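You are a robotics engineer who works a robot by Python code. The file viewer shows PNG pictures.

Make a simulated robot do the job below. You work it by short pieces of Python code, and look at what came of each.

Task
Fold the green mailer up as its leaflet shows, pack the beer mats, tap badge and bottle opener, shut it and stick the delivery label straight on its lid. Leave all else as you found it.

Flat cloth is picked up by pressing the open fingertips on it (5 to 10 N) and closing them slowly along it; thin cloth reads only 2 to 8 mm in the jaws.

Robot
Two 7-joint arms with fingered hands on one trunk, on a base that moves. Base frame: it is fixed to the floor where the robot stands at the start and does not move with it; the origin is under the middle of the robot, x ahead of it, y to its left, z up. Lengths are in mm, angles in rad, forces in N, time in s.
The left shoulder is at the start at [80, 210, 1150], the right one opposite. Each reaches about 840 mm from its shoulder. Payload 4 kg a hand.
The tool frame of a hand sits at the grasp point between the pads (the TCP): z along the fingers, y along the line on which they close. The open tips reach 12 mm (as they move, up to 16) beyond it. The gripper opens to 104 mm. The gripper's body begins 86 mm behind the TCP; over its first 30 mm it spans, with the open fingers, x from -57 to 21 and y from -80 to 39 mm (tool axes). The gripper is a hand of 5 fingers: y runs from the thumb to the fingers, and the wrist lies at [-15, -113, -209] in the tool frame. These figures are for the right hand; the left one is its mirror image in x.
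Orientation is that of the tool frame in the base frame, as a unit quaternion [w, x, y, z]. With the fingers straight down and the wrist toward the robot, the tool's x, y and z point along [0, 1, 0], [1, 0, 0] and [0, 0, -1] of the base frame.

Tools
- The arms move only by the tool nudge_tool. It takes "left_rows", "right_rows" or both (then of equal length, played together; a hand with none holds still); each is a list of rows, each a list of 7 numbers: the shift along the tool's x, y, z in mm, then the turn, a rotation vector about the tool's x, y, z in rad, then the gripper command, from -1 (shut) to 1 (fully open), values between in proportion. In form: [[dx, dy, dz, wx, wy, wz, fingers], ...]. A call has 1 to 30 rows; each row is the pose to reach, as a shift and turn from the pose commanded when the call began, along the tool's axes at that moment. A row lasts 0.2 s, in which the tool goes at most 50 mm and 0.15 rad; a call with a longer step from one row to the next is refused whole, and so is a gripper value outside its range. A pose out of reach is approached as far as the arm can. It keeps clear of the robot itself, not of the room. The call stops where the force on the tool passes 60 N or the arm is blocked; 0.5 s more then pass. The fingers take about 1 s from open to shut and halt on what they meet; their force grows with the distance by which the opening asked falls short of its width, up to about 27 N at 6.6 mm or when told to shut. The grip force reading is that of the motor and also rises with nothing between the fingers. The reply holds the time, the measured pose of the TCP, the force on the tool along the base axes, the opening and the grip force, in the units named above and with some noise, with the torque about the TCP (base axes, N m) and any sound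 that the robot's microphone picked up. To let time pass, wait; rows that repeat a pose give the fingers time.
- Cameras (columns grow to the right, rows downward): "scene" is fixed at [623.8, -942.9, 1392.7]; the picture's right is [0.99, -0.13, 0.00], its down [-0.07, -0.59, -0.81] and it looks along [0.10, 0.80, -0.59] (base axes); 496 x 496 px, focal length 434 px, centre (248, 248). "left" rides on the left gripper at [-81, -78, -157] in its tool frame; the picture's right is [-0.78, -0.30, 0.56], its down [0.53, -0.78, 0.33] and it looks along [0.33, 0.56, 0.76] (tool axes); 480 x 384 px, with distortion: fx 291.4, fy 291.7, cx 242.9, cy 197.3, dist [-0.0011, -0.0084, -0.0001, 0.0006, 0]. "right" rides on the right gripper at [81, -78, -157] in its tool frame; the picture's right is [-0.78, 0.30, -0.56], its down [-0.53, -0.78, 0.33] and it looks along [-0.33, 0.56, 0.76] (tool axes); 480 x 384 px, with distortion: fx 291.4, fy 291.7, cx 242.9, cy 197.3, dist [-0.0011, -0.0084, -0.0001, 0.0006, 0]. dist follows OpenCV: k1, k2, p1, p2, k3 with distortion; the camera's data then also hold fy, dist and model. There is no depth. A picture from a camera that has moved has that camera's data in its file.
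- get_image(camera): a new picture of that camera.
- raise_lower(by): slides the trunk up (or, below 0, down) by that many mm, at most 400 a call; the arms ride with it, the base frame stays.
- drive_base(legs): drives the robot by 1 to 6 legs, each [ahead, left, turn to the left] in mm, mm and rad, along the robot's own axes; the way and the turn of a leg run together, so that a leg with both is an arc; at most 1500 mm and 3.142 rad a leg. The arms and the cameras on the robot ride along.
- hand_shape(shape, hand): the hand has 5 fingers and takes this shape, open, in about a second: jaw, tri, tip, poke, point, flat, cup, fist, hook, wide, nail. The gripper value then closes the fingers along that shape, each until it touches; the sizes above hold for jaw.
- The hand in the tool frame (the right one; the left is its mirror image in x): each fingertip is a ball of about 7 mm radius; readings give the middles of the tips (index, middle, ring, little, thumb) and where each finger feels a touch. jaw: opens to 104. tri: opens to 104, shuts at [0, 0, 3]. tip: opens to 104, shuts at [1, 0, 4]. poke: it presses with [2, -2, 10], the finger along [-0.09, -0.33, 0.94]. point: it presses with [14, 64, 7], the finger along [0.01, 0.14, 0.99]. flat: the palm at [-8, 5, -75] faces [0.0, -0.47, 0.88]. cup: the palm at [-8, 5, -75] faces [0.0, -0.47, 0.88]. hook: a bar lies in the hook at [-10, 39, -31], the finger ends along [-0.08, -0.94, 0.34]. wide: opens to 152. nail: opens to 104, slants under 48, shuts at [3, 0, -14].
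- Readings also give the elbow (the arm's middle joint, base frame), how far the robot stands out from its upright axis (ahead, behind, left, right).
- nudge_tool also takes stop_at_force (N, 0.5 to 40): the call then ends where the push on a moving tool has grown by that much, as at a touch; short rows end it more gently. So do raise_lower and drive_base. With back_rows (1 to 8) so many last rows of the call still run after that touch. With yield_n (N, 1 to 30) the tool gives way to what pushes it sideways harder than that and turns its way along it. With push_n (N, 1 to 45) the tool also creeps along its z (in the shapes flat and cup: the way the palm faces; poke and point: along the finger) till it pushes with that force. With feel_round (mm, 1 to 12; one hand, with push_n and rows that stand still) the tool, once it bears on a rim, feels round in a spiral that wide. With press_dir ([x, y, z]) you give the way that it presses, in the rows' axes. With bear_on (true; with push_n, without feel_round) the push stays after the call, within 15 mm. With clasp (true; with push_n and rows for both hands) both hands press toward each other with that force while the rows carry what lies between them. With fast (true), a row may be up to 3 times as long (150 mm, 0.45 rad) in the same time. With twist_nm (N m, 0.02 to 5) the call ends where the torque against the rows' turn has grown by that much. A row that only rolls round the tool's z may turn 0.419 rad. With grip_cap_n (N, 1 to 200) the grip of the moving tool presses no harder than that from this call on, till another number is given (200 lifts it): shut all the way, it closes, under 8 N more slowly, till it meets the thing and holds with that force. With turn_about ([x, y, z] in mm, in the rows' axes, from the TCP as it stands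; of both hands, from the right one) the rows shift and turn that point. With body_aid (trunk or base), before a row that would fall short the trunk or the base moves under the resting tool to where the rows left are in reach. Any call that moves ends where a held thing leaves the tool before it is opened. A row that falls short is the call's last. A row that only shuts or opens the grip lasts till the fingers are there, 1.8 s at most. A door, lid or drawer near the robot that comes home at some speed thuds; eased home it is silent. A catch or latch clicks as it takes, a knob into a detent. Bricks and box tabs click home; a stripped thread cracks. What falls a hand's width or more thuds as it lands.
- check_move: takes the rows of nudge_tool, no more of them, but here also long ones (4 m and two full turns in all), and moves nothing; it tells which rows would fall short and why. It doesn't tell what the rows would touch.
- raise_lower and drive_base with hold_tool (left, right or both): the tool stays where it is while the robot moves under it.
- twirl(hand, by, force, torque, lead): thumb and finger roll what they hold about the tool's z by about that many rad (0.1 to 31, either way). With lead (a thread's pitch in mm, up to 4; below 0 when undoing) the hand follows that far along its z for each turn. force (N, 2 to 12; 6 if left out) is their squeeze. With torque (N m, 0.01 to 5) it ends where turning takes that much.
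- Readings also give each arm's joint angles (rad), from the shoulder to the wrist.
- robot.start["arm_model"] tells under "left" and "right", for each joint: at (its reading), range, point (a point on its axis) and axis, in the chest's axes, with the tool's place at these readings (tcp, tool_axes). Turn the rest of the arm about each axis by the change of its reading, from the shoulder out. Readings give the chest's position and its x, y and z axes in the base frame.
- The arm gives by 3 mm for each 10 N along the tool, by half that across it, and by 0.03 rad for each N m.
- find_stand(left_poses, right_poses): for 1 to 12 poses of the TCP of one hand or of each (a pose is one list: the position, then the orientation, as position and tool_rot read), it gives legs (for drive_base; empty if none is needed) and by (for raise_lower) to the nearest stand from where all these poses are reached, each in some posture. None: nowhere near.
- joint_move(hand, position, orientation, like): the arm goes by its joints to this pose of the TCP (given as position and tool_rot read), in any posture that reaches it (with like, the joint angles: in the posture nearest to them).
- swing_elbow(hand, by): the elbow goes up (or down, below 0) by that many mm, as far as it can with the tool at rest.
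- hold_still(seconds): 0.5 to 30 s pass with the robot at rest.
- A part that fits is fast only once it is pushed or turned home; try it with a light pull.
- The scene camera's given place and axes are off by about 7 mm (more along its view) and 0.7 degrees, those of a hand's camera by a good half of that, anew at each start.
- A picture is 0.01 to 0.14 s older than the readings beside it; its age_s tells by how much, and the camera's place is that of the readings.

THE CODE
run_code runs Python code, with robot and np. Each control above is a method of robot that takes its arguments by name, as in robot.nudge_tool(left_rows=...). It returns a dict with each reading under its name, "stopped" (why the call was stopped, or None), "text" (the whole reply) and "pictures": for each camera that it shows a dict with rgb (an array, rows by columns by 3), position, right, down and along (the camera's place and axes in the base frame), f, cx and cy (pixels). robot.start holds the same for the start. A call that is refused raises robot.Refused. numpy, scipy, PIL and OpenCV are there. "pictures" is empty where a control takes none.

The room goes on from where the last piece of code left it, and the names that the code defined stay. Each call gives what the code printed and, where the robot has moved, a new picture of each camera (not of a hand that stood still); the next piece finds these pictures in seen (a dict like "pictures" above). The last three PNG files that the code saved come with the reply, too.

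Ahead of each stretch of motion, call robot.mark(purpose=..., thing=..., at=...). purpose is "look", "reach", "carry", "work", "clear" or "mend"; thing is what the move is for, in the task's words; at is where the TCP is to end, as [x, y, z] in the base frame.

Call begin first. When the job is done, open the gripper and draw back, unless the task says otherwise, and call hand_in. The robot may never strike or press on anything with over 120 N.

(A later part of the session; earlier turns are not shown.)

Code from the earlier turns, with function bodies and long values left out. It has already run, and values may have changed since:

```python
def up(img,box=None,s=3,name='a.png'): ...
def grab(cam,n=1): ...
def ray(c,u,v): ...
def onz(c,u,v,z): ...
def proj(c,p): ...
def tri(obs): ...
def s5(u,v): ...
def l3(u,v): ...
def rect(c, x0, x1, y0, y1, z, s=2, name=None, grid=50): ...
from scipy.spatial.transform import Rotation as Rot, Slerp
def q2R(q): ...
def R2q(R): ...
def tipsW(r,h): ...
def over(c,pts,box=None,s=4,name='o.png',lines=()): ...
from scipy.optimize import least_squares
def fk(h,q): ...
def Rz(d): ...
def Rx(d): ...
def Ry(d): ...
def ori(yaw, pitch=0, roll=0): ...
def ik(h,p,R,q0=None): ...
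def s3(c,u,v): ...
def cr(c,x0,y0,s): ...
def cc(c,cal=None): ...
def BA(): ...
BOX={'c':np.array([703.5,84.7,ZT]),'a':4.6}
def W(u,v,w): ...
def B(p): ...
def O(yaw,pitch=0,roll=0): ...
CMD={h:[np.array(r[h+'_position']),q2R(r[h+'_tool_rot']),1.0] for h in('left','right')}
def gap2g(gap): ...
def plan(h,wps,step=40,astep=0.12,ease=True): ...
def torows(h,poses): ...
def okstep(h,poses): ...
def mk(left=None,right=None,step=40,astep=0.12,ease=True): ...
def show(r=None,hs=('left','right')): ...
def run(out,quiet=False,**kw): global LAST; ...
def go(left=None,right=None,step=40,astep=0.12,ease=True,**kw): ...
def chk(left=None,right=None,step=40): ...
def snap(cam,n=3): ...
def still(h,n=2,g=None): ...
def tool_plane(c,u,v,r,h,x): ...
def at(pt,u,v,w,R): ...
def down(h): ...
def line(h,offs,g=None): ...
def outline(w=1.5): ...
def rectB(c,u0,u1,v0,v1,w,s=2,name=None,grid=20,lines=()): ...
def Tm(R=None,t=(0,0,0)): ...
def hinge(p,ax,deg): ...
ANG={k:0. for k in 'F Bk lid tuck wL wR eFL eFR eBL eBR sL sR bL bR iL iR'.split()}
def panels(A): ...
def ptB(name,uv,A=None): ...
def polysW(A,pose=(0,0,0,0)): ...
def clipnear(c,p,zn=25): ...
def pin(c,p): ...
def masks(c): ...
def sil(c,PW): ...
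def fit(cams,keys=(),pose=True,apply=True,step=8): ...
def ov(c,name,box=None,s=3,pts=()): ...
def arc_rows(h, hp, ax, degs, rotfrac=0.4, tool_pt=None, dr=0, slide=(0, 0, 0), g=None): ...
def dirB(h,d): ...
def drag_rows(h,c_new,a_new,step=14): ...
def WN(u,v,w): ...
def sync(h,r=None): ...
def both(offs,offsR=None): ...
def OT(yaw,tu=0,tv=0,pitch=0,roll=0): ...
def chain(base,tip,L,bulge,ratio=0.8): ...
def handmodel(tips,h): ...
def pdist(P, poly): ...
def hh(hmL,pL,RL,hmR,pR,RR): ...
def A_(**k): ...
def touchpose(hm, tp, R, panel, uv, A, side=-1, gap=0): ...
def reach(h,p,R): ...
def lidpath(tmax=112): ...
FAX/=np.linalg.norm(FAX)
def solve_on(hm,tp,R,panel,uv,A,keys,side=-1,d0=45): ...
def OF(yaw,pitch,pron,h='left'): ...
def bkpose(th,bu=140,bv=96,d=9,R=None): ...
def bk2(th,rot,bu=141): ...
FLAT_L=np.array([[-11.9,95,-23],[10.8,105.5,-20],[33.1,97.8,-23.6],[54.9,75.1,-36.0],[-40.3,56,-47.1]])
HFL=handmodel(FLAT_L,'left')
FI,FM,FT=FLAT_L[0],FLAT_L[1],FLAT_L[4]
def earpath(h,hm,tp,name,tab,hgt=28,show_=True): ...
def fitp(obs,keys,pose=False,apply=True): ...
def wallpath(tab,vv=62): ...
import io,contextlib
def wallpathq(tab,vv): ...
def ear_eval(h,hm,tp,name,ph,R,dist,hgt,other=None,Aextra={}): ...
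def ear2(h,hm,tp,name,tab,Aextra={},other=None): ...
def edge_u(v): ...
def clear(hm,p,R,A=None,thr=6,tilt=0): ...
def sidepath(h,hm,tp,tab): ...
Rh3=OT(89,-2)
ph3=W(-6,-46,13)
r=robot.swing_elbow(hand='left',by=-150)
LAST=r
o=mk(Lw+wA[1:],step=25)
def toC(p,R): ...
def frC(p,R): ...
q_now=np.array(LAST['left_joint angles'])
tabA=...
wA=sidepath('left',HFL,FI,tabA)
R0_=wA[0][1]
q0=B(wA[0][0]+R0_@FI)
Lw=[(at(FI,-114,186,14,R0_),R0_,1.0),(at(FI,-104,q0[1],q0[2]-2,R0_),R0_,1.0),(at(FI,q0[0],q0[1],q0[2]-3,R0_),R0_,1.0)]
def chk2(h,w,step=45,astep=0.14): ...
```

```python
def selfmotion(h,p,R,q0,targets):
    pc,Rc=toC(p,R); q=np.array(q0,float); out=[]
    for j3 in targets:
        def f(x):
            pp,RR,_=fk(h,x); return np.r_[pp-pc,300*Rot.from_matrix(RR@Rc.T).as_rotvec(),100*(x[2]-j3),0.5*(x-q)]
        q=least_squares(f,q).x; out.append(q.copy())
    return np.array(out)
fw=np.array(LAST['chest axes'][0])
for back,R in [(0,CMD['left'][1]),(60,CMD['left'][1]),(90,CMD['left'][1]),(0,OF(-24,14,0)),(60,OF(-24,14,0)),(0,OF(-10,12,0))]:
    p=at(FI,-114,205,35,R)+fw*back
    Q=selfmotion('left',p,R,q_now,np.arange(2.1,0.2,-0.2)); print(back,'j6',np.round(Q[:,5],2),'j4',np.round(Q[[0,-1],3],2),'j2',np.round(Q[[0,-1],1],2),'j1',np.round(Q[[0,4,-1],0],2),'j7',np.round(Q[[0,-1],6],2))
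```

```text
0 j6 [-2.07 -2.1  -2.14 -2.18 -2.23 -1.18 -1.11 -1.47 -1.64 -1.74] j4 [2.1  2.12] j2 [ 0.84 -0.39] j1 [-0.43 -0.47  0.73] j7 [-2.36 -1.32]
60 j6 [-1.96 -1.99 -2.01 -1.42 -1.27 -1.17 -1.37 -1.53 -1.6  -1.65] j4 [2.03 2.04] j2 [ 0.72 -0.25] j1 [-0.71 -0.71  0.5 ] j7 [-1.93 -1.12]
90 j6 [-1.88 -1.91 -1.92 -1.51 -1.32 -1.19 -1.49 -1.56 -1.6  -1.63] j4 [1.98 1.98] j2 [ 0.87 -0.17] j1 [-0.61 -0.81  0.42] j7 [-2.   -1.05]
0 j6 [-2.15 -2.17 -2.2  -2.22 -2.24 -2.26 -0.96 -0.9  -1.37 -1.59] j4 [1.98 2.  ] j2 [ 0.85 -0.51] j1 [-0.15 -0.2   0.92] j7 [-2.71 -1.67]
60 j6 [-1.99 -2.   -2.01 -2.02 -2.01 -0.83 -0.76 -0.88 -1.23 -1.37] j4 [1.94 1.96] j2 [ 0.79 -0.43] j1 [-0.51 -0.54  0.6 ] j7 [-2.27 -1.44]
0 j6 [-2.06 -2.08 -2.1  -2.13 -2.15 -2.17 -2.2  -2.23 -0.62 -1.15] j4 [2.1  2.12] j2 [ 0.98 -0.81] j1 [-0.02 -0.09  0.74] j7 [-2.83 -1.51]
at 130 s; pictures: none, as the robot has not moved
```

```python
robot.mark(purpose='mend',thing='room for the left elbow',at=CMD['left'][0].tolist())
r=robot.drive_base(legs=[[-90,0,0]],hold_tool='both'); LAST=r; show(); print(r['left_joint angles'],r['robot x, y, heading'])
sync('left');sync('right')
Lb=snap('left',2);Rb=snap('right',2);Sb=snap('scene',2)
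fit([Sb,Rb,Lb],['F','Bk'],step=4);print(BOX,edge_u(190))
tabA=[(0,-12,10,0,-80,56),(12,-14,10,0,-79,58),(25,-20,8,0,-70,60),(45,-32,6,0,-50,62),(65,-46,4,0,-38,62),(86,-60,0,0,-30,60)]
wA=sidepath('left',HFL,FI,tabA)
R0_=wA[0][1]; q0=B(wA[0][0]+R0_@FI)
Lw=[(at(FI,-112,190,26,R0_),R0_,1.0),(at(FI,-108,q0[1]+3,q0[2]+2,R0_),R0_,1.0),(at(FI,q0[0],q0[1],q0[2]-3,R0_),R0_,1.0)]
print(chk2('left',Lw+wA[1:]))
```

```text
t 132.6 stopped None {'right_touch': [[2.4, 58.2, 8.6], None, None, None, [0.5, -58.4, 9.3]]}
  left box [-159.2  274.2   18.6] err [ 0.  -0.5  0.1] 0.0 F [-0.8  0.5 -0.1] gap 0.1 gf 0.0 elb [ 358.  141. 1055.]
     tips [[-76.3, 224.6, 43.6], [-57.2, 240.0, 36.8], [-56.8, 262.5, 39.4], [-66.6, 293.7, 48.2], [-123.4, 218.8, 69.4]]
  right box [ -5.8 -44.5   8.9] err [0.3 1.  5.6] 0.01 F [-2.1  2.4 24.6] gap 91.3 gf 0.1 elb [ 318. -232.  957.]
     tips [[-4.5, 9.9, 4.7], [4.7, -48.8, 55.4], [20.0, -52.2, 63.5], [32.6, -53.3, 70.4], [-6.9, -99.3, 6.0]]
   right_still pressing with: 26 | right_touch: [[2.4, 58.2, 8.6], -, -, -, [0.5, -58.4, 9.3]]
[-0.419, 1.044, 2.019, 1.888, -0.433, -1.808, -2.1] [49.7, 32.3, 0.081]
fit 17379 -> 17245 pose [-0.3 -1.1  0.1] {'F': np.float64(87.9), 'Bk': np.float64(78.8)}
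{'c': array([550.74571002,  82.18808937, 782.        ]), 'a': np.float64(2.525007158190363)} -53.45329576924634
0 15.0 [-80. 175. -15.] {'sL': ('middle', -0.2, '-'), 'bL': ('middle', 0.2, '-'), 'iL': ('middle', 0.9, '-'), 'table': ('middle', 3.5)} (0, np.float64(0.0), [224.0, 36.0, 1016.0])
12 10.0 [-79. 177.   2.] {'sL': ('index', -0.6, '-'), 'bL': ('middle', -0.6, '-'), 'iL': ('middle', -0.5, '-'), 'table': ('middle', 2.3)} (0, np.float64(0.05), [220.0, 40.0, 1010.0])
25 17.0 [-70. 180.  10.] {'sL': ('indexM', -0.6, '-'), 'bL': ('indexM', 2.9, '-'), 'iL': ('indexM', 6.3, '-'), 'table': ('middle', 2.9)} (0, np.float64(0.22), [213.0, 60.0, 986.0])
45 16.0 [-50. 174.  33.] {'sL': ('indexM', 1.4, '-'), 'bL': ('indexM', 0.4, '-'), 'iL': ('indexM', -0.9, '-')} (0, np.float64(0.36), [172.0, 125.0, 930.0])
65 9.0 [-38. 153.  52.] {'sL': ('index', -0.3, '-'), 'bL': ('index', 1.2, '-'), 'iL': ('indexM', 2.1, '-')} (0, np.float64(0.16), [302.0, 111.0, 1009.0])
86 9.0 [-30. 132.  59.] {'eFL': ('index', 5.1, '-'), 'sL': ('index', -0.3, '-'), 'bL': ('index', 6.4, '-')} (0, np.float64(0.29), [370.0, 120.0, 1112.0])
(12, 'left hand would fall short: row 3, 4 (row 3: joint 3 at its end (1 is at the shoulder); short by 4.0 mm and 0.017 rad; another posture of the arm reaches the last pose; w')
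at 133 s; pictures: scene
```

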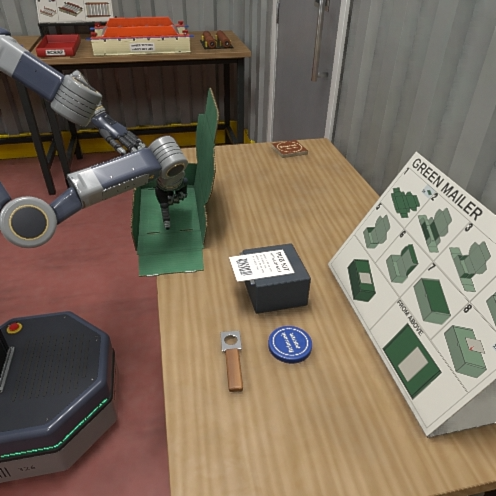

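```python
r=robot.swing_elbow(hand='left',by=-140); LAST=r; show(); print(r['left_joint angles'])
sync('left')
print(chk2('left',Lw+wA[1:]))
```

```text
t 134.3 stopped None {'right_touch': [[2.2, 58.3, 8.7], None, None, None, [-0.9, -59.9, 8.9]]}
  left box [-158.6  275.6   18.8] err [-0.2 -0.1  0.2] 0.0 F [-0.3 -0.5 -0.7] gap 0.1 gf 0.0 elb [185. 166. 918.]
     tips [[-75.8, 225.8, 43.8], [-56.6, 241.2, 37.0], [-56.1, 263.6, 39.6], [-65.9, 294.8, 48.4], [-122.9, 220.1, 69.6]]
  right box [ -6.  -43.1   9.1] err [-0.6  0.6  7.6] 0.004 F [-2.5  2.  25.2] gap 90.2 gf 0.1 elb [ 315. -232.  954.]
     tips [[-4.4, 10.3, 5.9], [4.5, -47.5, 55.6], [19.8, -51.0, 63.7], [32.4, -52.2, 70.6], [-7.3, -97.8, 6.0]]
   right_still pressing with: 26 | right_touch: [[2.2, 58.3, 8.7], -, -, -, [-0.9, -59.9, 8.9]]
[-0.752, 0.354, 1.742, 1.89, 0.312, -1.854, -1.358]
(12, 'left hand would fall short: row 3, 4 (row 3: joint 3 at its end (1 is at the shoulder); short by 4.0 mm and 0.017 rad; another posture of the arm reaches the last pose; w')
at 134 s; pictures: scene
```

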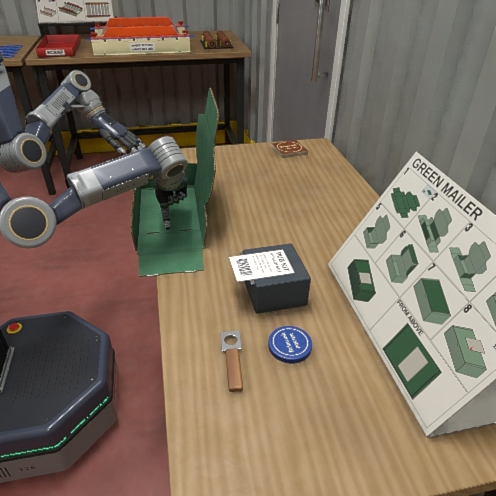

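```python
def sideq(*a):
    with contextlib.redirect_stdout(io.StringIO()): return sidepath(*a)
for y0,p0_,pr in [(-20,10,0),(-12,4,0),(-20,4,0),(-12,10,-12),(-20,8,-10),(-28,8,-10)]:
    tabA=[(0,y0,p0_,pr,-80,56),(12,y0-2,p0_,pr,-79,58),(25,y0-6,p0_-2,pr/2,-70,60),(45,-34,4,0,-50,62),(65,-46,2,0,-38,62),(86,-60,0,0,-30,60)]
    wA=sideq('left',HFL,FI,tabA); R0_=wA[0][1]; q0=B(wA[0][0]+R0_@FI)
    Lw=[(at(FI,-112,190,26,R0_),R0_,1.0),(at(FI,-108,q0[1]+3,q0[2]+2,R0_),R0_,1.0),(at(FI,q0[0],q0[1],q0[2]-3,R0_),R0_,1.0)]
    print((y0,p0_,pr),chk2('left',Lw+wA[1:])[1][:90],[clear(HFL,p,R,thr=9).get('table') for p,R,g in wA[:3]])
```

```text
(-20, 10, 0) every row is in reach [('ring', 0.2), ('ring', -1.4), ('middle', 2.0)]
(-12, 4, 0) every row is in reach [('middle', 3.7), ('middle', 1.9), ('middle', -1.8)]
(-20, 4, 0) every row is in reach [('ring', 0.1), ('ring', -2.0), ('middle', -0.9)]
(-12, 10, -12) left hand would fall short: row 4, 5 (row 4: joint 3 at its end (1 is at the shoulder); sh [('middle', 5.7), ('middle', 3.9), ('middle', 0.9)]
(-20, 8, -10) every row is in reach [('middle', 2.8), ('middle', 1.1), ('middle', -0.0)]
(-28, 8, -10) every row is in reach [('ring', -1.6), ('ring', -4.1), ('middle', -0.0)]
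at 134 s; pictures: scene
```

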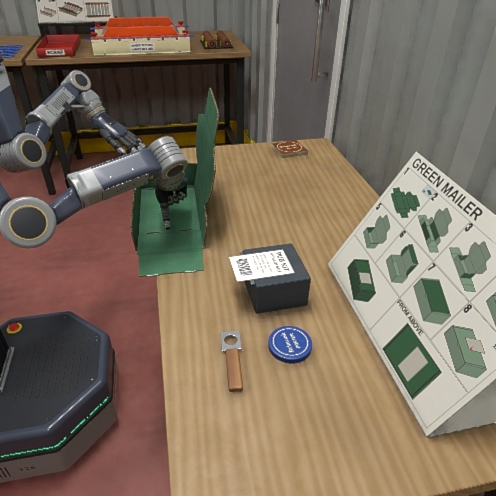

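```python
y0,p0_,pr=-18,9,-6
tabA=[(0,y0,p0_,pr,-80,56),(12,y0-1,p0_,pr,-80,58),(22,y0-4,p0_-1,pr/2,-74,60),(32,-28,6,0,-60,62),(48,-36,4,0,-48,62),(66,-47,2,0,-38,62),(86,-60,0,0,-30,60)]
wA=sidepath('left',HFL,FI,tabA); R0_=wA[0][1]; q0=B(wA[0][0]+R0_@FI)
Lw=[(at(FI,-112,190,26,R0_),R0_,1.0),(at(FI,-109,q0[1]+3,q0[2]+1,R0_),R0_,1.0),(at(FI,q0[0]-1,q0[1],q0[2]-4,R0_),R0_,1.0,14)]
t=chk2('left',Lw+wA[1:]); print(t); assert 'every row' in t[1]
robot.mark(purpose='reach',thing='under the left side wall',at=Lw[-1][0].tolist())
r=go(left=Lw,step=26); assert not r['stopped']
sync('left')
robot.mark(purpose='work',thing='fold the left side wall up',at=wA[-1][0].tolist())
r=go(left=wA[1:4],step=12); assert not r['stopped']
Lb=snap('left',2);Rb=snap('right',2);Sb=snap('scene',2)
ANG.update(sL=28); fit([Sb,Rb,Lb],['sL','iL'],pose=False,step=10)
ov(Rb,'r.png',None,2);ov(Lb,'l.png',None,2)
```

```text
0 13.0 [-80. 175. -13.] {'sL': ('middleM', -0.2, '-'), 'bL': ('middle', -0.3, '-'), 'iL': ('middle', 0.3, '-'), 'table': ('middle', 2.6)} (0, np.float64(0.09), [221.0, 53.0, 996.0])
12 9.0 [-80. 177.   3.] {'sL': ('index', -0.5, '-'), 'bL': ('middle', 0.4, '-'), 'iL': ('middle', 0.5, '-'), 'table': ('middle', 2.4)} (0, np.float64(0.13), [221.0, 56.0, 994.0])
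22 15.0 [-74. 180.   9.] {'sL': ('index', -0.1, '-'), 'bL': ('index', 4.7, '-'), 'iL': ('middleM', 6.0, '-'), 'table': ('middle', 0.9)} (0, np.float64(0.23), [212.0, 67.0, 979.0])
32 19.0 [-60. 181.  17.] {'sL': ('indexM', -0.3, '-'), 'bL': ('indexM', -0.6, '-'), 'iL': ('indexM', -0.6, '-')} (0, np.float64(0.4), [183.0, 102.0, 944.0])
48 15.0 [-48. 171.  36.] {'sL': ('indexM', 1.7, '-'), 'bL': ('indexM', 0.8, '-'), 'iL': ('indexM', -0.5, '-')} (0, np.float64(0.4), [121.0, 193.0, 902.0])
66 9.0 [-38. 152.  53.] {'sL': ('index', -0.3, '-'), 'bL': ('index', 1.2, '-'), 'iL': ('indexM', 1.9, '-')} (0, np.float64(0.23), [169.0, 208.0, 905.0])
86 9.0 [-30. 132.  59.] {'eFL': ('index', 5.1, '-'), 'sL': ('index', -0.3, '-'), 'bL': ('index', 6.4, '-')} (0, np.float64(0.13), [208.0, 229.0, 913.0])
(12, 'every row is in reach')
t 136.4 stopped None {'left_touch': [None, [11.6, 96.5, -40.0], None, None, None], 'right_touch': [[2.3, 56.4, 10.5], None, None, None, [0.3, -60.3, 8.1]]}
  left box [-167.2  206.2  -54.7] err [-1.1  0.2  0.6] 0.007 F [-0.6 -0.5  0.1] gap 0.1 gf 0.1 elb [ 274.   63. 1019.]
     tips [[-80.7, 174.9, -16.0], [-65.3, 194.7, -20.7], [-68.8, 215.9, -18.9], [-85.9, 244.5, -12.9], [-129.0, 159.9, 3.0]]
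  right box [ -5.8 -43.2   9.3] err [-0.3  0.5  7.8] 0.004 F [-4.9  1.  26. ] gap 89.7 gf 0.0 elb [ 317. -229.  958.]
     tips [[-4.4, 8.4, 6.4], [4.7, -47.6, 55.8], [20.1, -51.1, 63.9], [32.7, -52.3, 70.8], [-7.5, -97.2, 6.5]]
   left_touch: [-, [11.6, 96.5, -40.0], -, -, -] | right_still pressing with: 26 | right_touch: [[2.3, 56.4, 10.5], -, -, -, [0.3, -60.3, 8.1]] | left joints allow a turn about the tool's z of: [1.222, -0.175]
t 138.3 stopped None {'left_touch': [[-12.3, 90.7, -39.4], None, None, None, None], 'right_touch': [[0.9, 55.9, 9.6], None, None, None, [-0.9, -58.5, 8.9]]}
  left box [-135.6  235.8  -16. ] err [0.1 0.9 0.1] 0.007 F [-4.2  0.6 -2.2] gap 96.3 gf 0.1 elb [269.  86. 994.]
     tips [[-60.6, 180.6, 17.0], [-38.6, 196.5, 16.2], [-37.8, 218.5, 18.7], [-47.7, 249.6, 27.7], [-109.7, 176.3, 36.2]]
  right box [ -3.3 -43.5  10.3] err [2.2 0.3 8.8] 0.011 F [-0.3  0.3 26.5] gap 89.4 gf 0.0 elb [ 317. -229.  958.]
     tips [[0.2, 7.6, 6.4], [7.0, -48.0, 56.8], [22.3, -51.7, 65.0], [34.8, -52.9, 72.0], [-5.6, -97.5, 7.5]]
   left_touch: [[-12.3, 90.7, -39.4], -, -, -, -] | right_still pressing with: 26 | right_touch: [[0.9, 55.9, 9.6], -, -, -, [-0.9, -58.5, 8.9]] | left joints allow a turn about the tool's z of: [0.698, -1.745]
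fit 24028 -> 22917 pose [0 0 0] {'sL': np.float64(31.6), 'iL': np.float64(-2.4)}
at 138 s; pictures: scene, left, r.png, l.png
```

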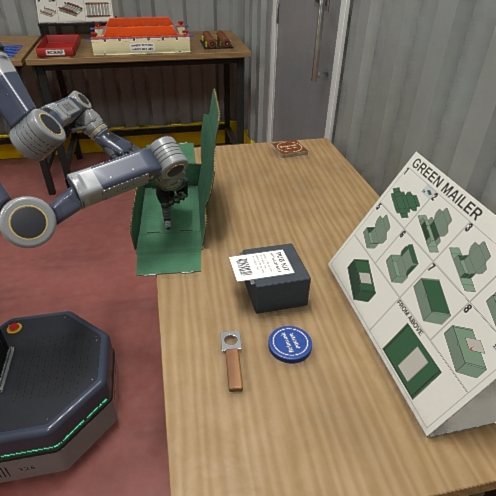

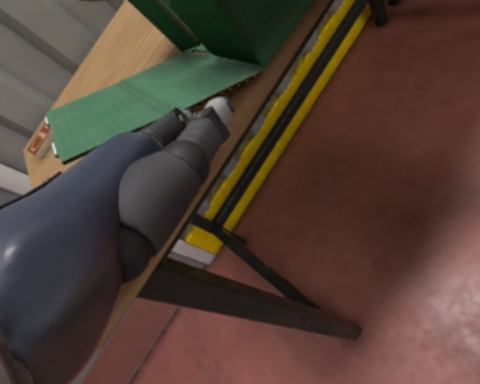

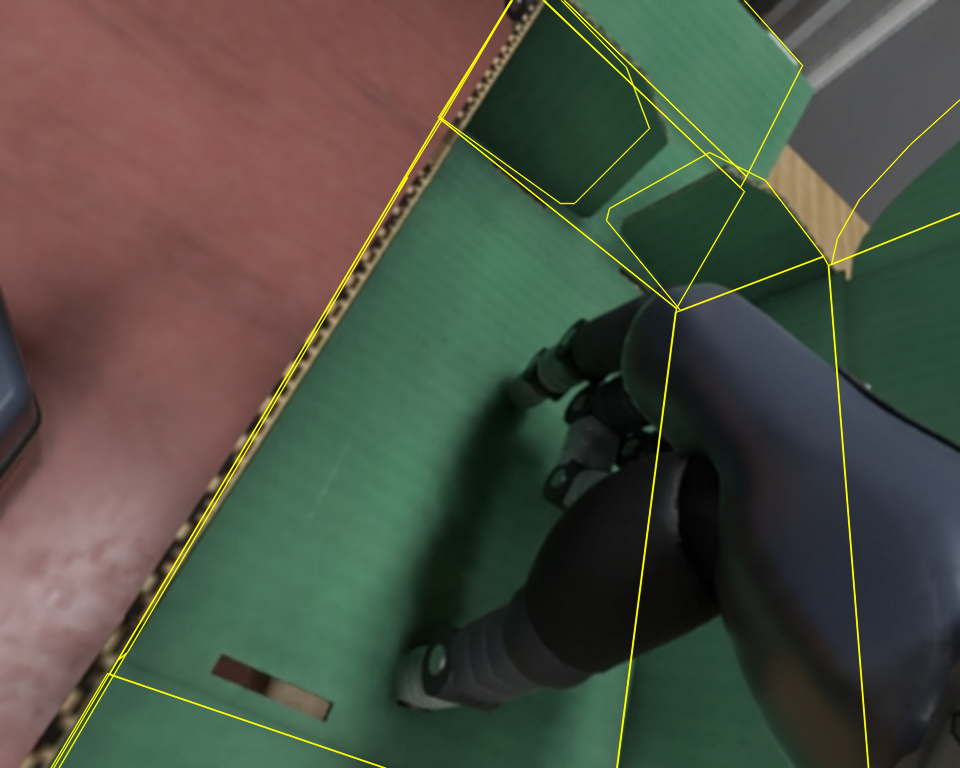

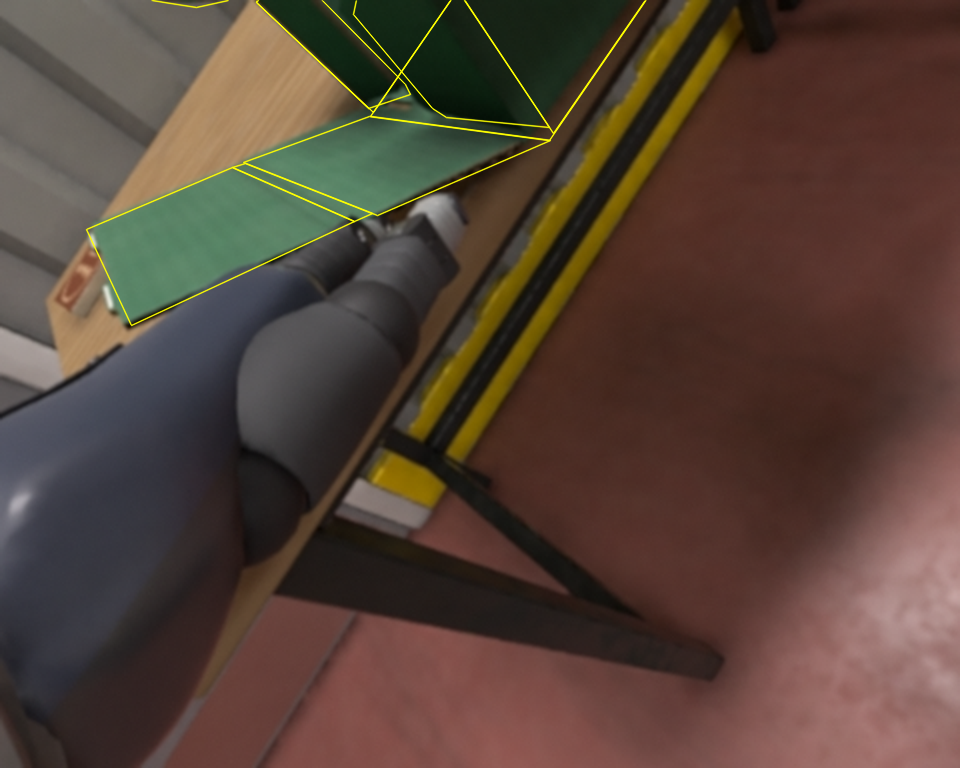

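```python
Sb,Rb,Lb=snap('scene'),snap('right'),snap('left')
fit([Sb,Rb,Lb],['sL'],step=8)
fit([Sb,Rb,Lb],['sL','Bk','F'],step=4)
print(BOX)
ov(Sb,'s.png',box=(60,100,400,330),s=3); ov(Rb,'r.png',s=2); ov(Lb,'l.png',s=2)
show()
```

```text
fit 22787 -> 17332 pose [ 5.9  1.7 -2.8] {'sL': np.float64(29.9)}
fit 17332 -> 17276 pose [-0.1 -0.2  0.1] {'sL': np.float64(30.0), 'Bk': np.float64(78.5), 'F': np.float64(87.9)}
{'c': array([556.47130347,  84.00466974, 782.        ]), 'a': np.float64(-0.15756057105771337)}
t 138.3 stopped None {'left_touch': [[-12.3, 90.7, -39.4], None, None, None, None], 'right_touch': [[0.9, 55.9, 9.6], None, None, None, [-0.9, -58.5, 8.9]]}
  left box [-152.2  227.4  -16. ] err [0.1 0.9 0.1] 0.007 F [-4.2  0.4 -2.2] gap 96.3 gf 0.1 elb [269.  86. 994.]
     tips [[-74.7, 175.8, 17.0], [-53.5, 192.7, 16.2], [-53.7, 214.6, 18.7], [-65.0, 245.2, 27.7], [-123.5, 169.2, 36.2]]
  right box [ -6.9 -45.4  10.3] err [2.2 0.3 8.8] 0.011 F [-0.3  0.3 26.5] gap 89.4 gf 0.0 elb [ 317. -229.  958.]
     tips [[-5.9, 5.8, 6.4], [3.5, -49.5, 56.8], [19.0, -52.4, 65.0], [31.5, -53.1, 72.0], [-6.7, -99.5, 7.5]]
   left_touch: [[-12.3, 90.7, -39.4], -, -, -, -] | right_still pressing with: 26 | right_touch: [[0.9, 55.9, 9.6], -, -, -, [-0.9, -58.5, 8.9]] | left joints allow a turn about the tool's z of: [0.698, -1.745]
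at 138 s; pictures: s.png, r.png, l.png
```

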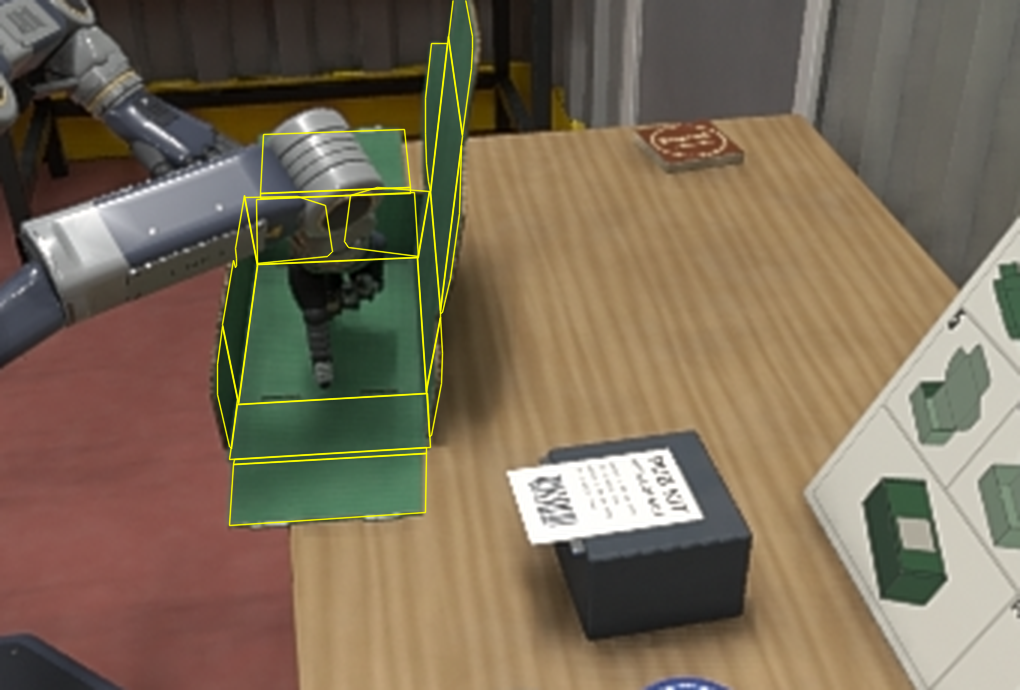

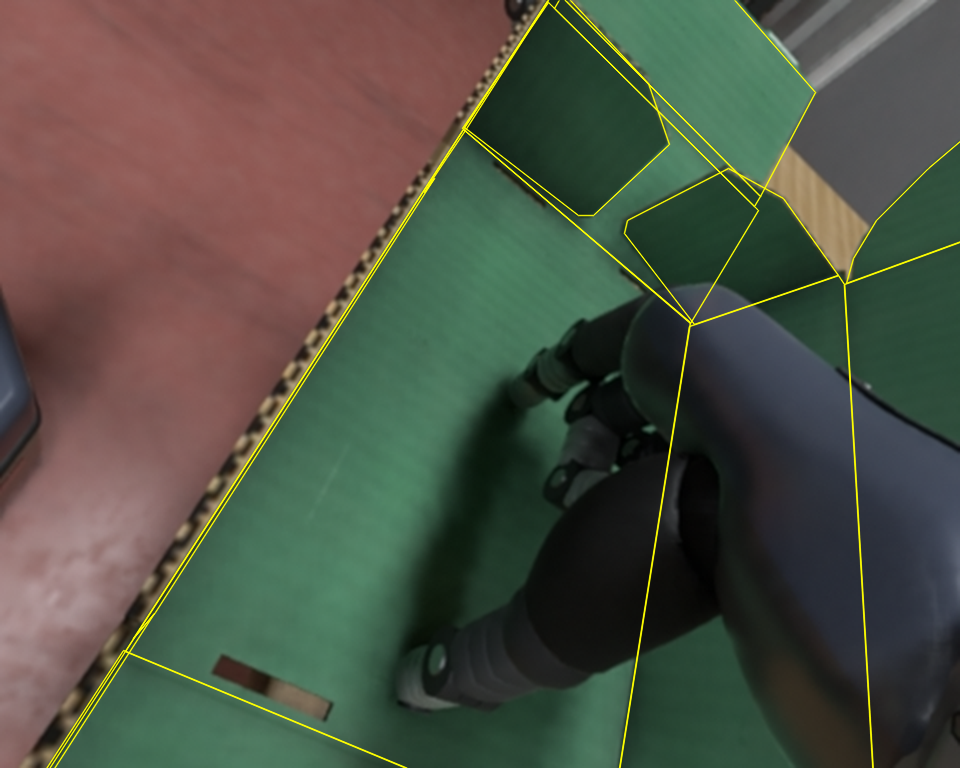

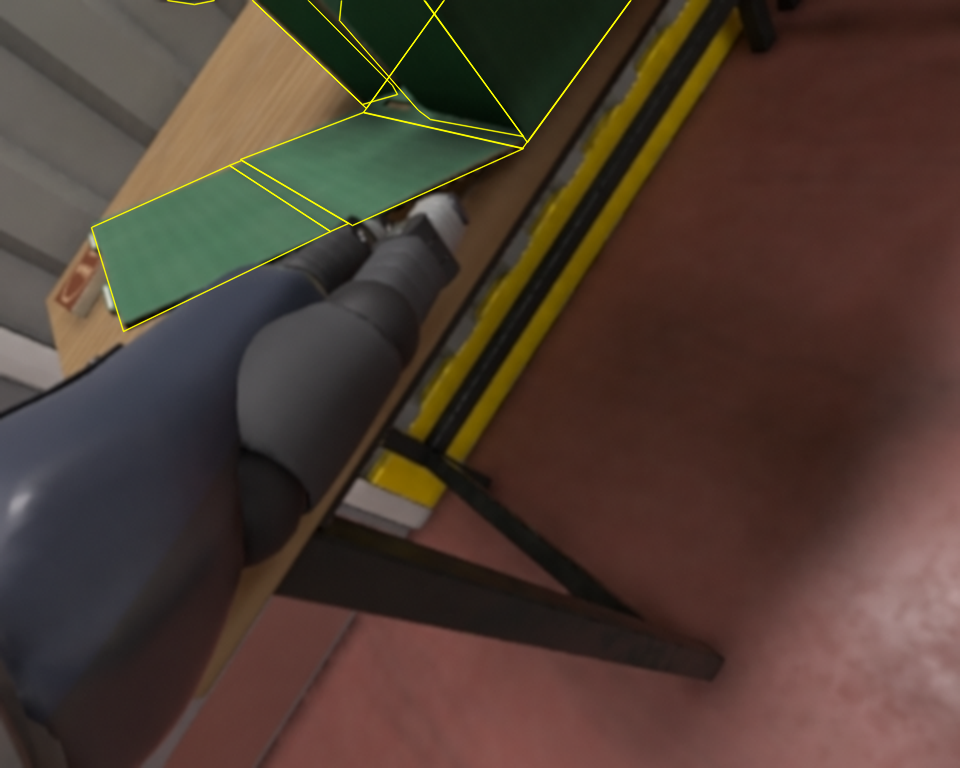

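```python
r=LAST; R=q2R(r['left_tool_rot']); p=np.array(r['left_position'])
print('touch',np.round(B(p+R@np.array(r['left_touch'][0])),1))
print(np.round(Rz(BOX['a']).T@R,2))
print(tabA)
print(clear(HFL,p,R,thr=12))
print(FI,FM,FT,FLAT_L, FAX)
names,C,rad=HFL
for n_,c_,r_ in zip(names,B(p+C@R.T),rad):
    if n_.startswith(('index','middle','thumb')): print(n_,np.round(c_),round(r_,1))
```

```text
touch [-80.  178.9  32.7]
[[ 0.43  0.9   0.1 ]
 [ 0.9  -0.43 -0.04]
 [ 0.    0.11 -0.99]]
[(0, -18, 9, -6, -80, 56), (12, -19, 9, -6, -80, 58), (22, -22, 8, -3.0, -74, 60), (32, -28, 6, 0, -60, 62), (48, -36, 4, 0, -48, 62), (66, -47, 2, 0, -38, 62), (86, -60, 0, 0, -30, 60)]
{'sL': ('index', 0.2, '-'), 'bL': ('index', 4.7, '-'), 'iL': ('middleM', 6.5, '-'), 'table': ('middle', 9.5)}
[-11.9  95.  -23. ] [ 10.8 105.5 -20. ] [-40.3  56.  -47.1] [[-11.9  95.  -23. ]
 [ 10.8 105.5 -20. ]
 [ 33.1  97.8 -23.6]
 [ 54.9  75.1 -36. ]
 [-40.3  56.  -47.1]] [0.        0.7690393 0.6392015]
indexP [-149.  215.   67.] 10.0
indexP [-139.  210.   63.] 10.0
indexP [-130.  205.   58.] 10.0
indexP [-120.  200.   54.] 10.0
indexP [-110.  195.   49.] 10.0
indexM [-110.  195.   49.] 10.0
indexM [-103.  192.   43.] 9.7
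indexM [-96. 188.  38.] 9.3
indexM [-88. 184.  32.] 9.0
index [-88. 184.  32.] 9.0
index [-84. 182.  27.] 8.5
index [-79. 179.  22.] 8.0
index [-74. 177.  17.] 7.5
middleP [-140.  232.   67.] 10.0
middleP [-130.  228.   61.] 10.0
middleP [-120.  223.   55.] 10.0
middleP [-110.  218.   49.] 10.0
middleP [-100.  214.   43.] 10.0
middleM [-100.  214.   43.] 10.0
middleM [-91. 209.  38.] 9.7
middleM [-82. 205.  32.] 9.3
middleM [-73. 201.  26.] 9.0
middle [-73. 201.  26.] 9.0
middle [-67. 198.  23.] 8.5
middle [-61. 195.  19.] 8.0
middle [-55. 192.  15.] 7.5
thumbB [-204.  243.   87.] 20.0
thumbB [-195.  235.   81.] 18.8
thumbB [-186.  226.   76.] 17.5
thumbB [-177.  218.   70.] 16.2
thumbB [-168.  210.   64.] 15.0
thumbM [-168.  210.   64.] 12.0
thumbM [-160.  202.   59.] 11.3
thumbM [-151.  194.   54.] 10.7
thumbM [-143.  187.   49.] 10.0
thumb [-143.  187.   49.] 10.0
thumb [-137.  181.   45.] 9.3
thumb [-130.  175.   41.] 8.7
thumb [-124.  169.   37.] 8.0
at 138 s; pictures: none, as the robot has not moved
```

```python
ANG['iL']=0
print(edge_u(200),edge_u(300))
tabB=[(30,-36,16,0,-70,70),(40,-45,22,0,-55,72),(54,-54,22,0,-42,70),(70,-62,18,0,-32,68),(88,-70,14,0,-24,66)]
wB=sidepath('left',HFL,FI,tabB)
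print(chk2('left',wB))
print(np.round(LAST['left_joint angles'],2), [ (np.round(j['range'],2)).tolist() for j in robot.start['arm_model']['left']['joints']] if 'joints' in robot.start['arm_model']['left'] else robot.start['arm_model']['left'].keys())
```

```text
-69.25642373238469 -77.84274073051695
30 11.0 [-70. 185.  25.] {'sL': ('index', -0.7, '-'), 'bL': ('index', -0.6, '-'), 'iL': ('index', -0.4, '-')} (0, np.float64(0.42), [128.0, 193.0, 903.0])
40 9.0 [-55. 179.  39.] {'sL': ('index', -0.3, '-'), 'bL': ('index', -0.4, '-'), 'iL': ('indexM', -0.5, '-')} (0, np.float64(0.3), [167.0, 220.0, 904.0])
54 9.0 [-42. 167.  51.] {'sL': ('index', -0.3, '-'), 'bL': ('index', 1.3, '-'), 'iL': ('index', 3.4, '-')} (0, np.float64(0.21), [199.0, 243.0, 911.0])
70 9.0 [-32. 150.  61.] {'sL': ('index', -0.3, '-'), 'bL': ('index', 2.6, '-'), 'iL': ('index', 6.1, '-')} (0, np.float64(0.09), [248.0, 234.0, 931.0])
88 11.0 [-24. 132.  66.] {'eFL': ('index', 5.0, '-'), 'sL': ('middle', -0.8, '-'), 'bL': ('middle', 4.0, '-')} (0, np.float64(0.07), [267.0, 242.0, 942.0])
(8, 'every row is in reach')
[-0.81  0.79  2.14  1.86  0.06 -1.67 -1.94] dict_keys(['at', 'range', 'point', 'axis', 'slides', 'tcp', 'tool_axes'])
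at 138 s; pictures: scene
```

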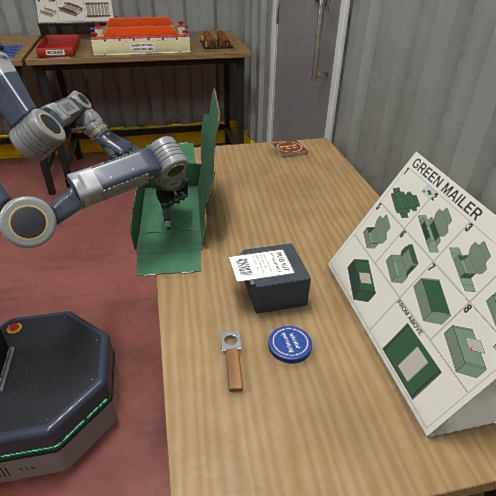

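```python
print(robot.start['arm_model']['left']['range'])
robot.mark(purpose='work',thing='green mailer: left side wall',at=np.round(wB[-1][0]).tolist())
r=go(left=wB[:3],step=14,astep=0.08)
ANG['sL']=54
Sb,Rb,Lb=snap('scene'),snap('right'),snap('left')
fit([Sb,Rb,Lb],['sL'],step=5)
ov(Rb,'r.png',s=2); ov(Lb,'l.png',s=2); print(np.round(LAST['left_joint angles'],2))
```

```text
[[-1.8675, 1.8675], [-1.15192, 2.16421], [-2.56563, 2.56563], [0.03491, 2.56563], [-2.86234, 2.86234], [-2.00713, 2.00713], [-3.00197, 3.00197]]
t 140.6 stopped None {'left_touch': [[-15.8, 104.6, -23.7], None, None, None, None], 'right_touch': [[2.5, 55.3, 10.1], None, None, None, [0.6, -59.0, 9.3]]}
  left box [-77.9 239.   -4.6] err [1.2 0.8 1. ] 0.003 F [-1.5  1.2 -1.6] gap 96.3 gf 0.0 elb [301. 195. 966.]
     tips [[-41.8, 167.2, 54.3], [-15.9, 171.7, 53.3], [-5.0, 191.6, 54.6], [-1.3, 225.2, 56.7], [-89.9, 187.5, 59.8]]
  right box [ -6.8 -46.1  11.6] err [ 2.3 -0.4 10.1] 0.015 F [ 0.6 -2.4 27.5] gap 90.0 gf 0.0 elb [ 315. -230.  958.]
     tips [[-7.8, 4.9, 7.2], [3.7, -50.3, 58.1], [19.1, -53.3, 66.2], [31.7, -54.1, 73.2], [-6.4, -99.3, 8.8]]
   left_touch: [[-15.8, 104.6, -23.7], -, -, -, -] | right_still pressing with: 26 | right_touch: [[2.5, 55.3, 10.1], -, -, -, [0.6, -59.0, 9.3]] | left joints allow a turn about the tool's z of: [2.094, -2.269]
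fit 17502 -> 17449 pose [-0.2  0.7 -0. ] {'sL': np.float64(54.8)}
[-0.24  0.69  1.57  1.33  0.16 -1.98 -2.08]
at 141 s; pictures: scene, left, r.png, l.png
```

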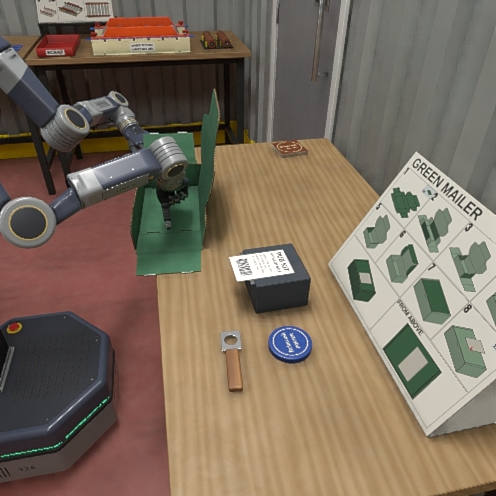

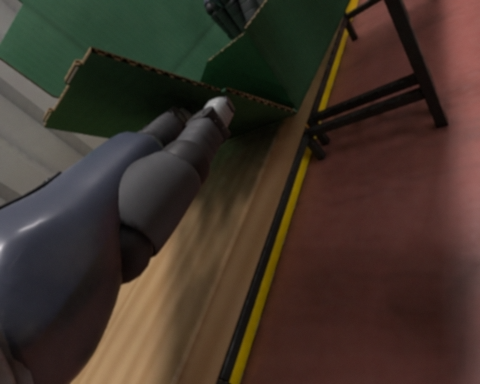

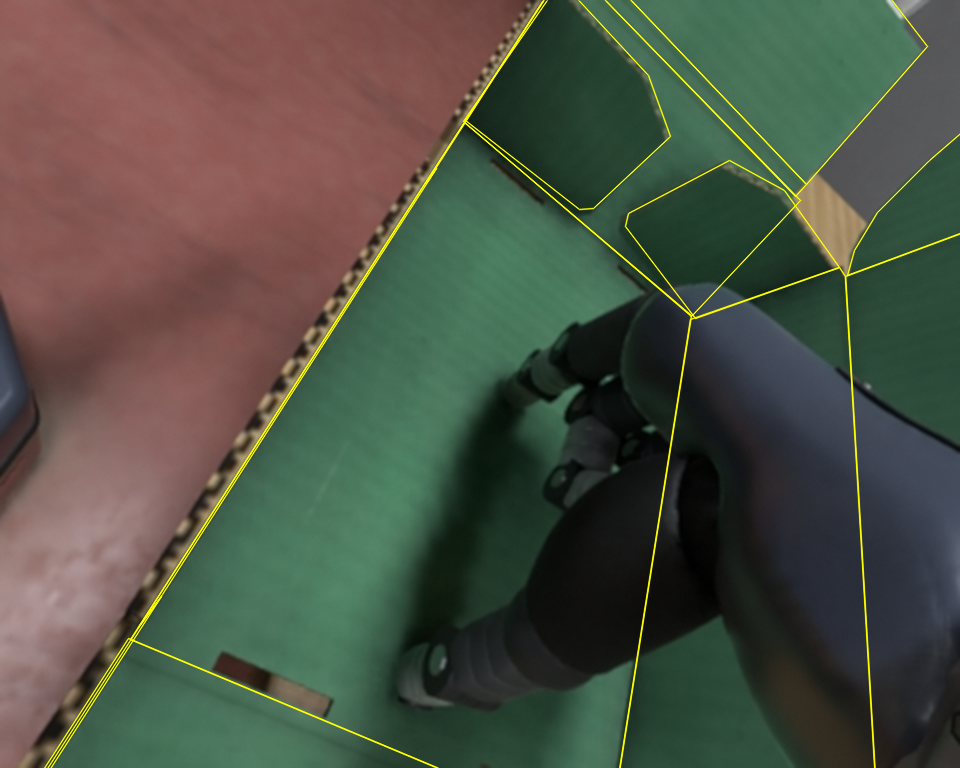

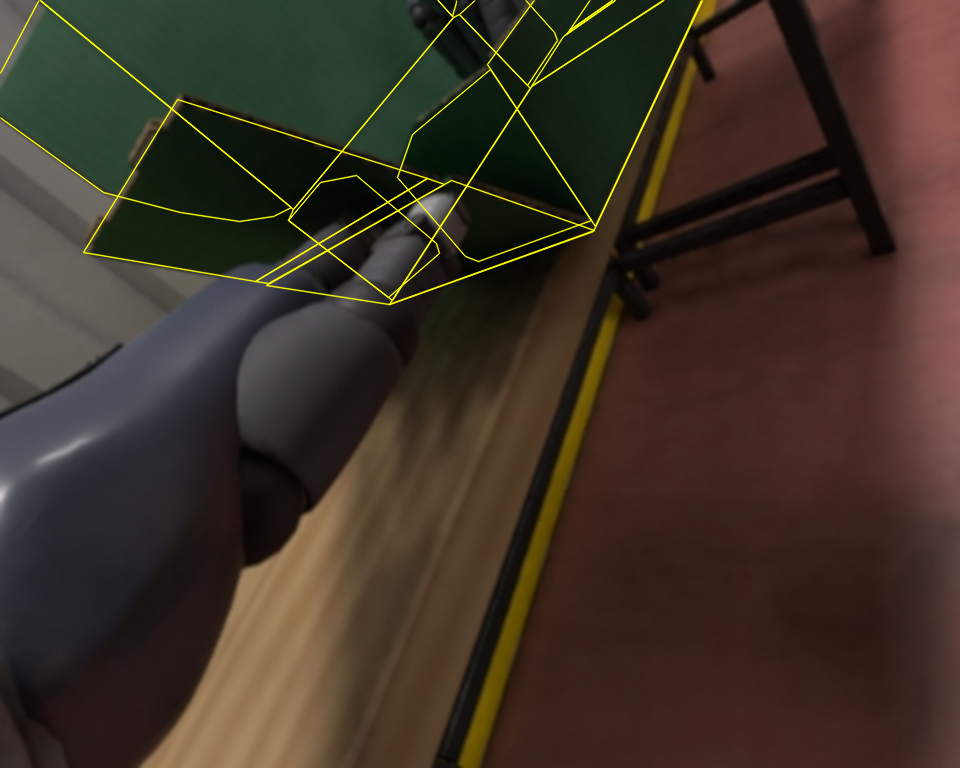

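```python
tabC=[(68,-66,20,0,-32,88),(80,-79,20,0,-22,112),(88,-90,22,0,-18,134)]
wC=sidepath('left',HFL,FI,tabC)
print(chk2('left',wC))
def jawtips(gap):
    f=np.clip((104-gap)/104,0,1); o=np.array([[-6,59,3],[11,59,4],[28,60,0],[43,57,-19],[0,-60,2.]]); s=np.array([[-6,7,4],[11,7,4],[27,8,0],[42,10,-12],[0,-8,3.]])
    return o*(1-f)+s*f
def HJ(gap,h='left'):
    t=jawtips(gap)*[1 if h=='left' else -1,1,1]; return handmodel(t,h)
p,R,_=wC[-1]
for th in (70,75,80): print(th,clear(HJ(104),p,R,A_(sL=th),thr=15))
print(np.round(B(p)))
def rollpath(h,tab,u0=-12,verbose=True):
    s=1 if h=='left' else -1; n='L' if s>0 else 'R'; out=[]
    for th,psi,fv,fw,pt_,gap in tab:
        R=O(-90*s,pt_); tp=np.array([0,gap/2+7.3,3.5]); p=at(tp,u0,s*fv,fw,R); out.append((p,R,gap2g(gap)))
        b=min(psi*0.6,90); A=A_(**{'s'+n:th,'b'+n:b,'i'+n:psi-b})
        if verbose: print(psi,'thumb',np.round(B(p+R@[0,-gap/2-7.8,2.5])),clear(HJ(gap,h),p,R,A,thr=8),reach(h,p,R))
    return out
tabR=[(88,3,130,125,24,75),(90,25,108,124,25,66),(90,48,87,116,25,62),(90,70,70,103,25,60),(90,92,62,87,25,60),(90,115,60,64,16,58),(90,137,69,45,7,46),(90,160,86,31,2,29),(90,178,101,25,0,12)]
wR_=rollpath('left',tabR)
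print(chk2('left',wC+wR_))
```

```text
68 10.0 [-32. 161.  78.] {'sL': ('middle', 6.8, '-'), 'bL': ('middle', 1.6, '-'), 'iL': ('middle', -0.3, '-')} (0, np.float64(0.1), [236.0, 280.0, 927.0])
80 15.0 [-22. 153. 108.] {'iL': ('middle', -0.7, '-')} (0, np.float64(0.12), [253.0, 350.0, 954.0])
88 20.0 [-18. 143. 133.] {'iL': ('middle', -0.2, '-')} (0, np.float64(0.14), [283.0, 391.0, 998.0])
(6, 'every row is in reach')
70 {'iL': ('middleM', 0.9, '-')}
75 {'iL': ('ring', 12.0, '-')}
80 {}
[ -6. 223.  76.]
3 thumb [-12. 213.  89.] {'iL': ('middleM', -0.7, '-')} (0, np.float64(0.21), [268.0, 396.0, 989.0])
25 thumb [-12. 182.  91.] {'iL': ('middle', 0.3, '-')} (0, np.float64(0.22), [268.0, 377.0, 977.0])
48 thumb [-12. 157.  84.] {'iL': ('middle', -3.0, '-')} (0, np.float64(0.2), [270.0, 350.0, 965.0])
70 thumb [-12. 138.  72.] {'iL': ('middle', -3.9, '-')} (0, np.float64(0.24), [267.0, 341.0, 959.0])
92 thumb [-12. 130.  56.] {'eFL': ('thumb', 3.0, '-'), 'sL': ('thumb', 2.4, '-'), 'iL': ('middle', -0.6, '-')} (0, np.float64(0.13), [277.0, 285.0, 951.0])
115 thumb [-12. 131.  45.] {'eFL': ('thumb', 3.1, '-'), 'sL': ('thumb', 2.5, '-'), 'iL': ('middle', -0.6, '-')} (0, np.float64(0.1), [282.0, 250.0, 951.0])
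137 thumb [-12. 130.  39.] {'eFL': ('thumb', 2.3, '-'), 'sL': ('thumb', 1.7, '-'), 'iL': ('middle', -0.2, '-')} (0, np.float64(0.05), [298.0, 183.0, 972.0])
160 thumb [-12. 130.  30.] {'eFL': ('thumb', 2.7, '-'), 'sL': ('thumb', 2.0, '-'), 'iL': ('middle', -1.0, '-')} (0, np.float64(0.09), [292.0, 189.0, 965.0])
178 thumb [-12. 128.  26.] {'eBL': ('ring', 7.2, '+'), 'eFL': ('thumb', 0.7, '-'), 'sL': ('thumb', -0.0, '-'), 'iL': ('middle', -0.9, '-')} (0, np.float64(0.1), [291.0, 190.0, 965.0])
(13, 'every row is in reach')
at 141 s; pictures: scene
```

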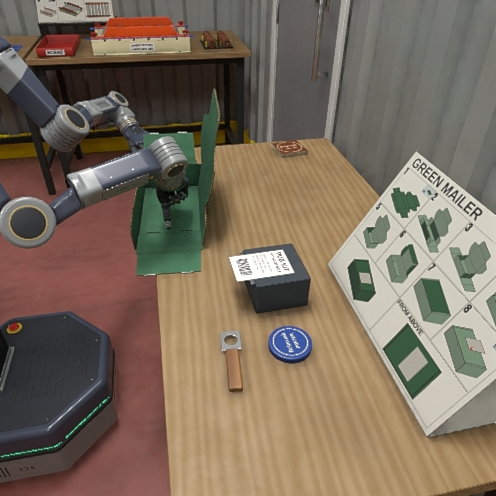

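```python
robot.mark(purpose='work',thing='green mailer: left side wall',at=np.round(wC[-1][0]).tolist())
r=go(left=wC,step=18,astep=0.09)
ANG['sL']=85
Sb,Rb,Lb=snap('scene'),snap('right'),snap('left')
fit([Sb,Rb,Lb],['sL','bL'],step=5)
ov(Rb,'r.png',s=2); ov(Lb,'l.png',s=2); ov(Sb,'s.png',box=(100,90,260,290),s=4); print(np.round(LAST['left_joint angles'],2))
```

```text
t 142.9 stopped None {'left_touch': [None, [9.1, 114.6, -18.8], None, None, None], 'right_touch': [[2.9, 55.9, 9.6], None, None, None, [-0.2, -58.7, 9.3]]}
  left box [ -4.4 223.6  76.7] err [1.7 0.9 0.4] 0.007 F [ 0.2  0.9 -0.9] gap 0.0 gf 0.0 elb [307. 344. 989.]
     tips [[-18.1, 143.4, 138.6], [6.7, 132.6, 136.2], [26.9, 142.8, 136.4], [49.6, 167.8, 138.4], [-44.2, 189.3, 141.3]]
  right box [ -5.4 -47.7  10.9] err [ 3.6 -1.2  9.4] 0.015 F [ 0.1 -3.7 26.4] gap 89.4 gf 0.0 elb [ 316. -233.  955.]
     tips [[-6.5, 4.0, 7.1], [5.2, -51.7, 57.4], [20.6, -54.7, 65.5], [33.2, -55.5, 72.5], [-5.0, -100.8, 8.2]]
   left_touch: [-, [9.1, 114.6, -18.8], -, -, -] | right_still pressing with: 26 | right_touch: [[2.9, 55.9, 9.6], -, -, -, [-0.2, -58.7, 9.3]] | left joints allow a turn about the tool's z of: [0.698, -5.061]
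fit 17707 -> 17555 pose [ 0.3 -0.9  0.1] {'sL': np.float64(84.7), 'bL': np.float64(5.2)}
[ 0.4   0.87  0.06  0.71  0.93 -2.01 -1.85]
at 143 s; pictures: scene, left, r.png, l.png, s.png
```

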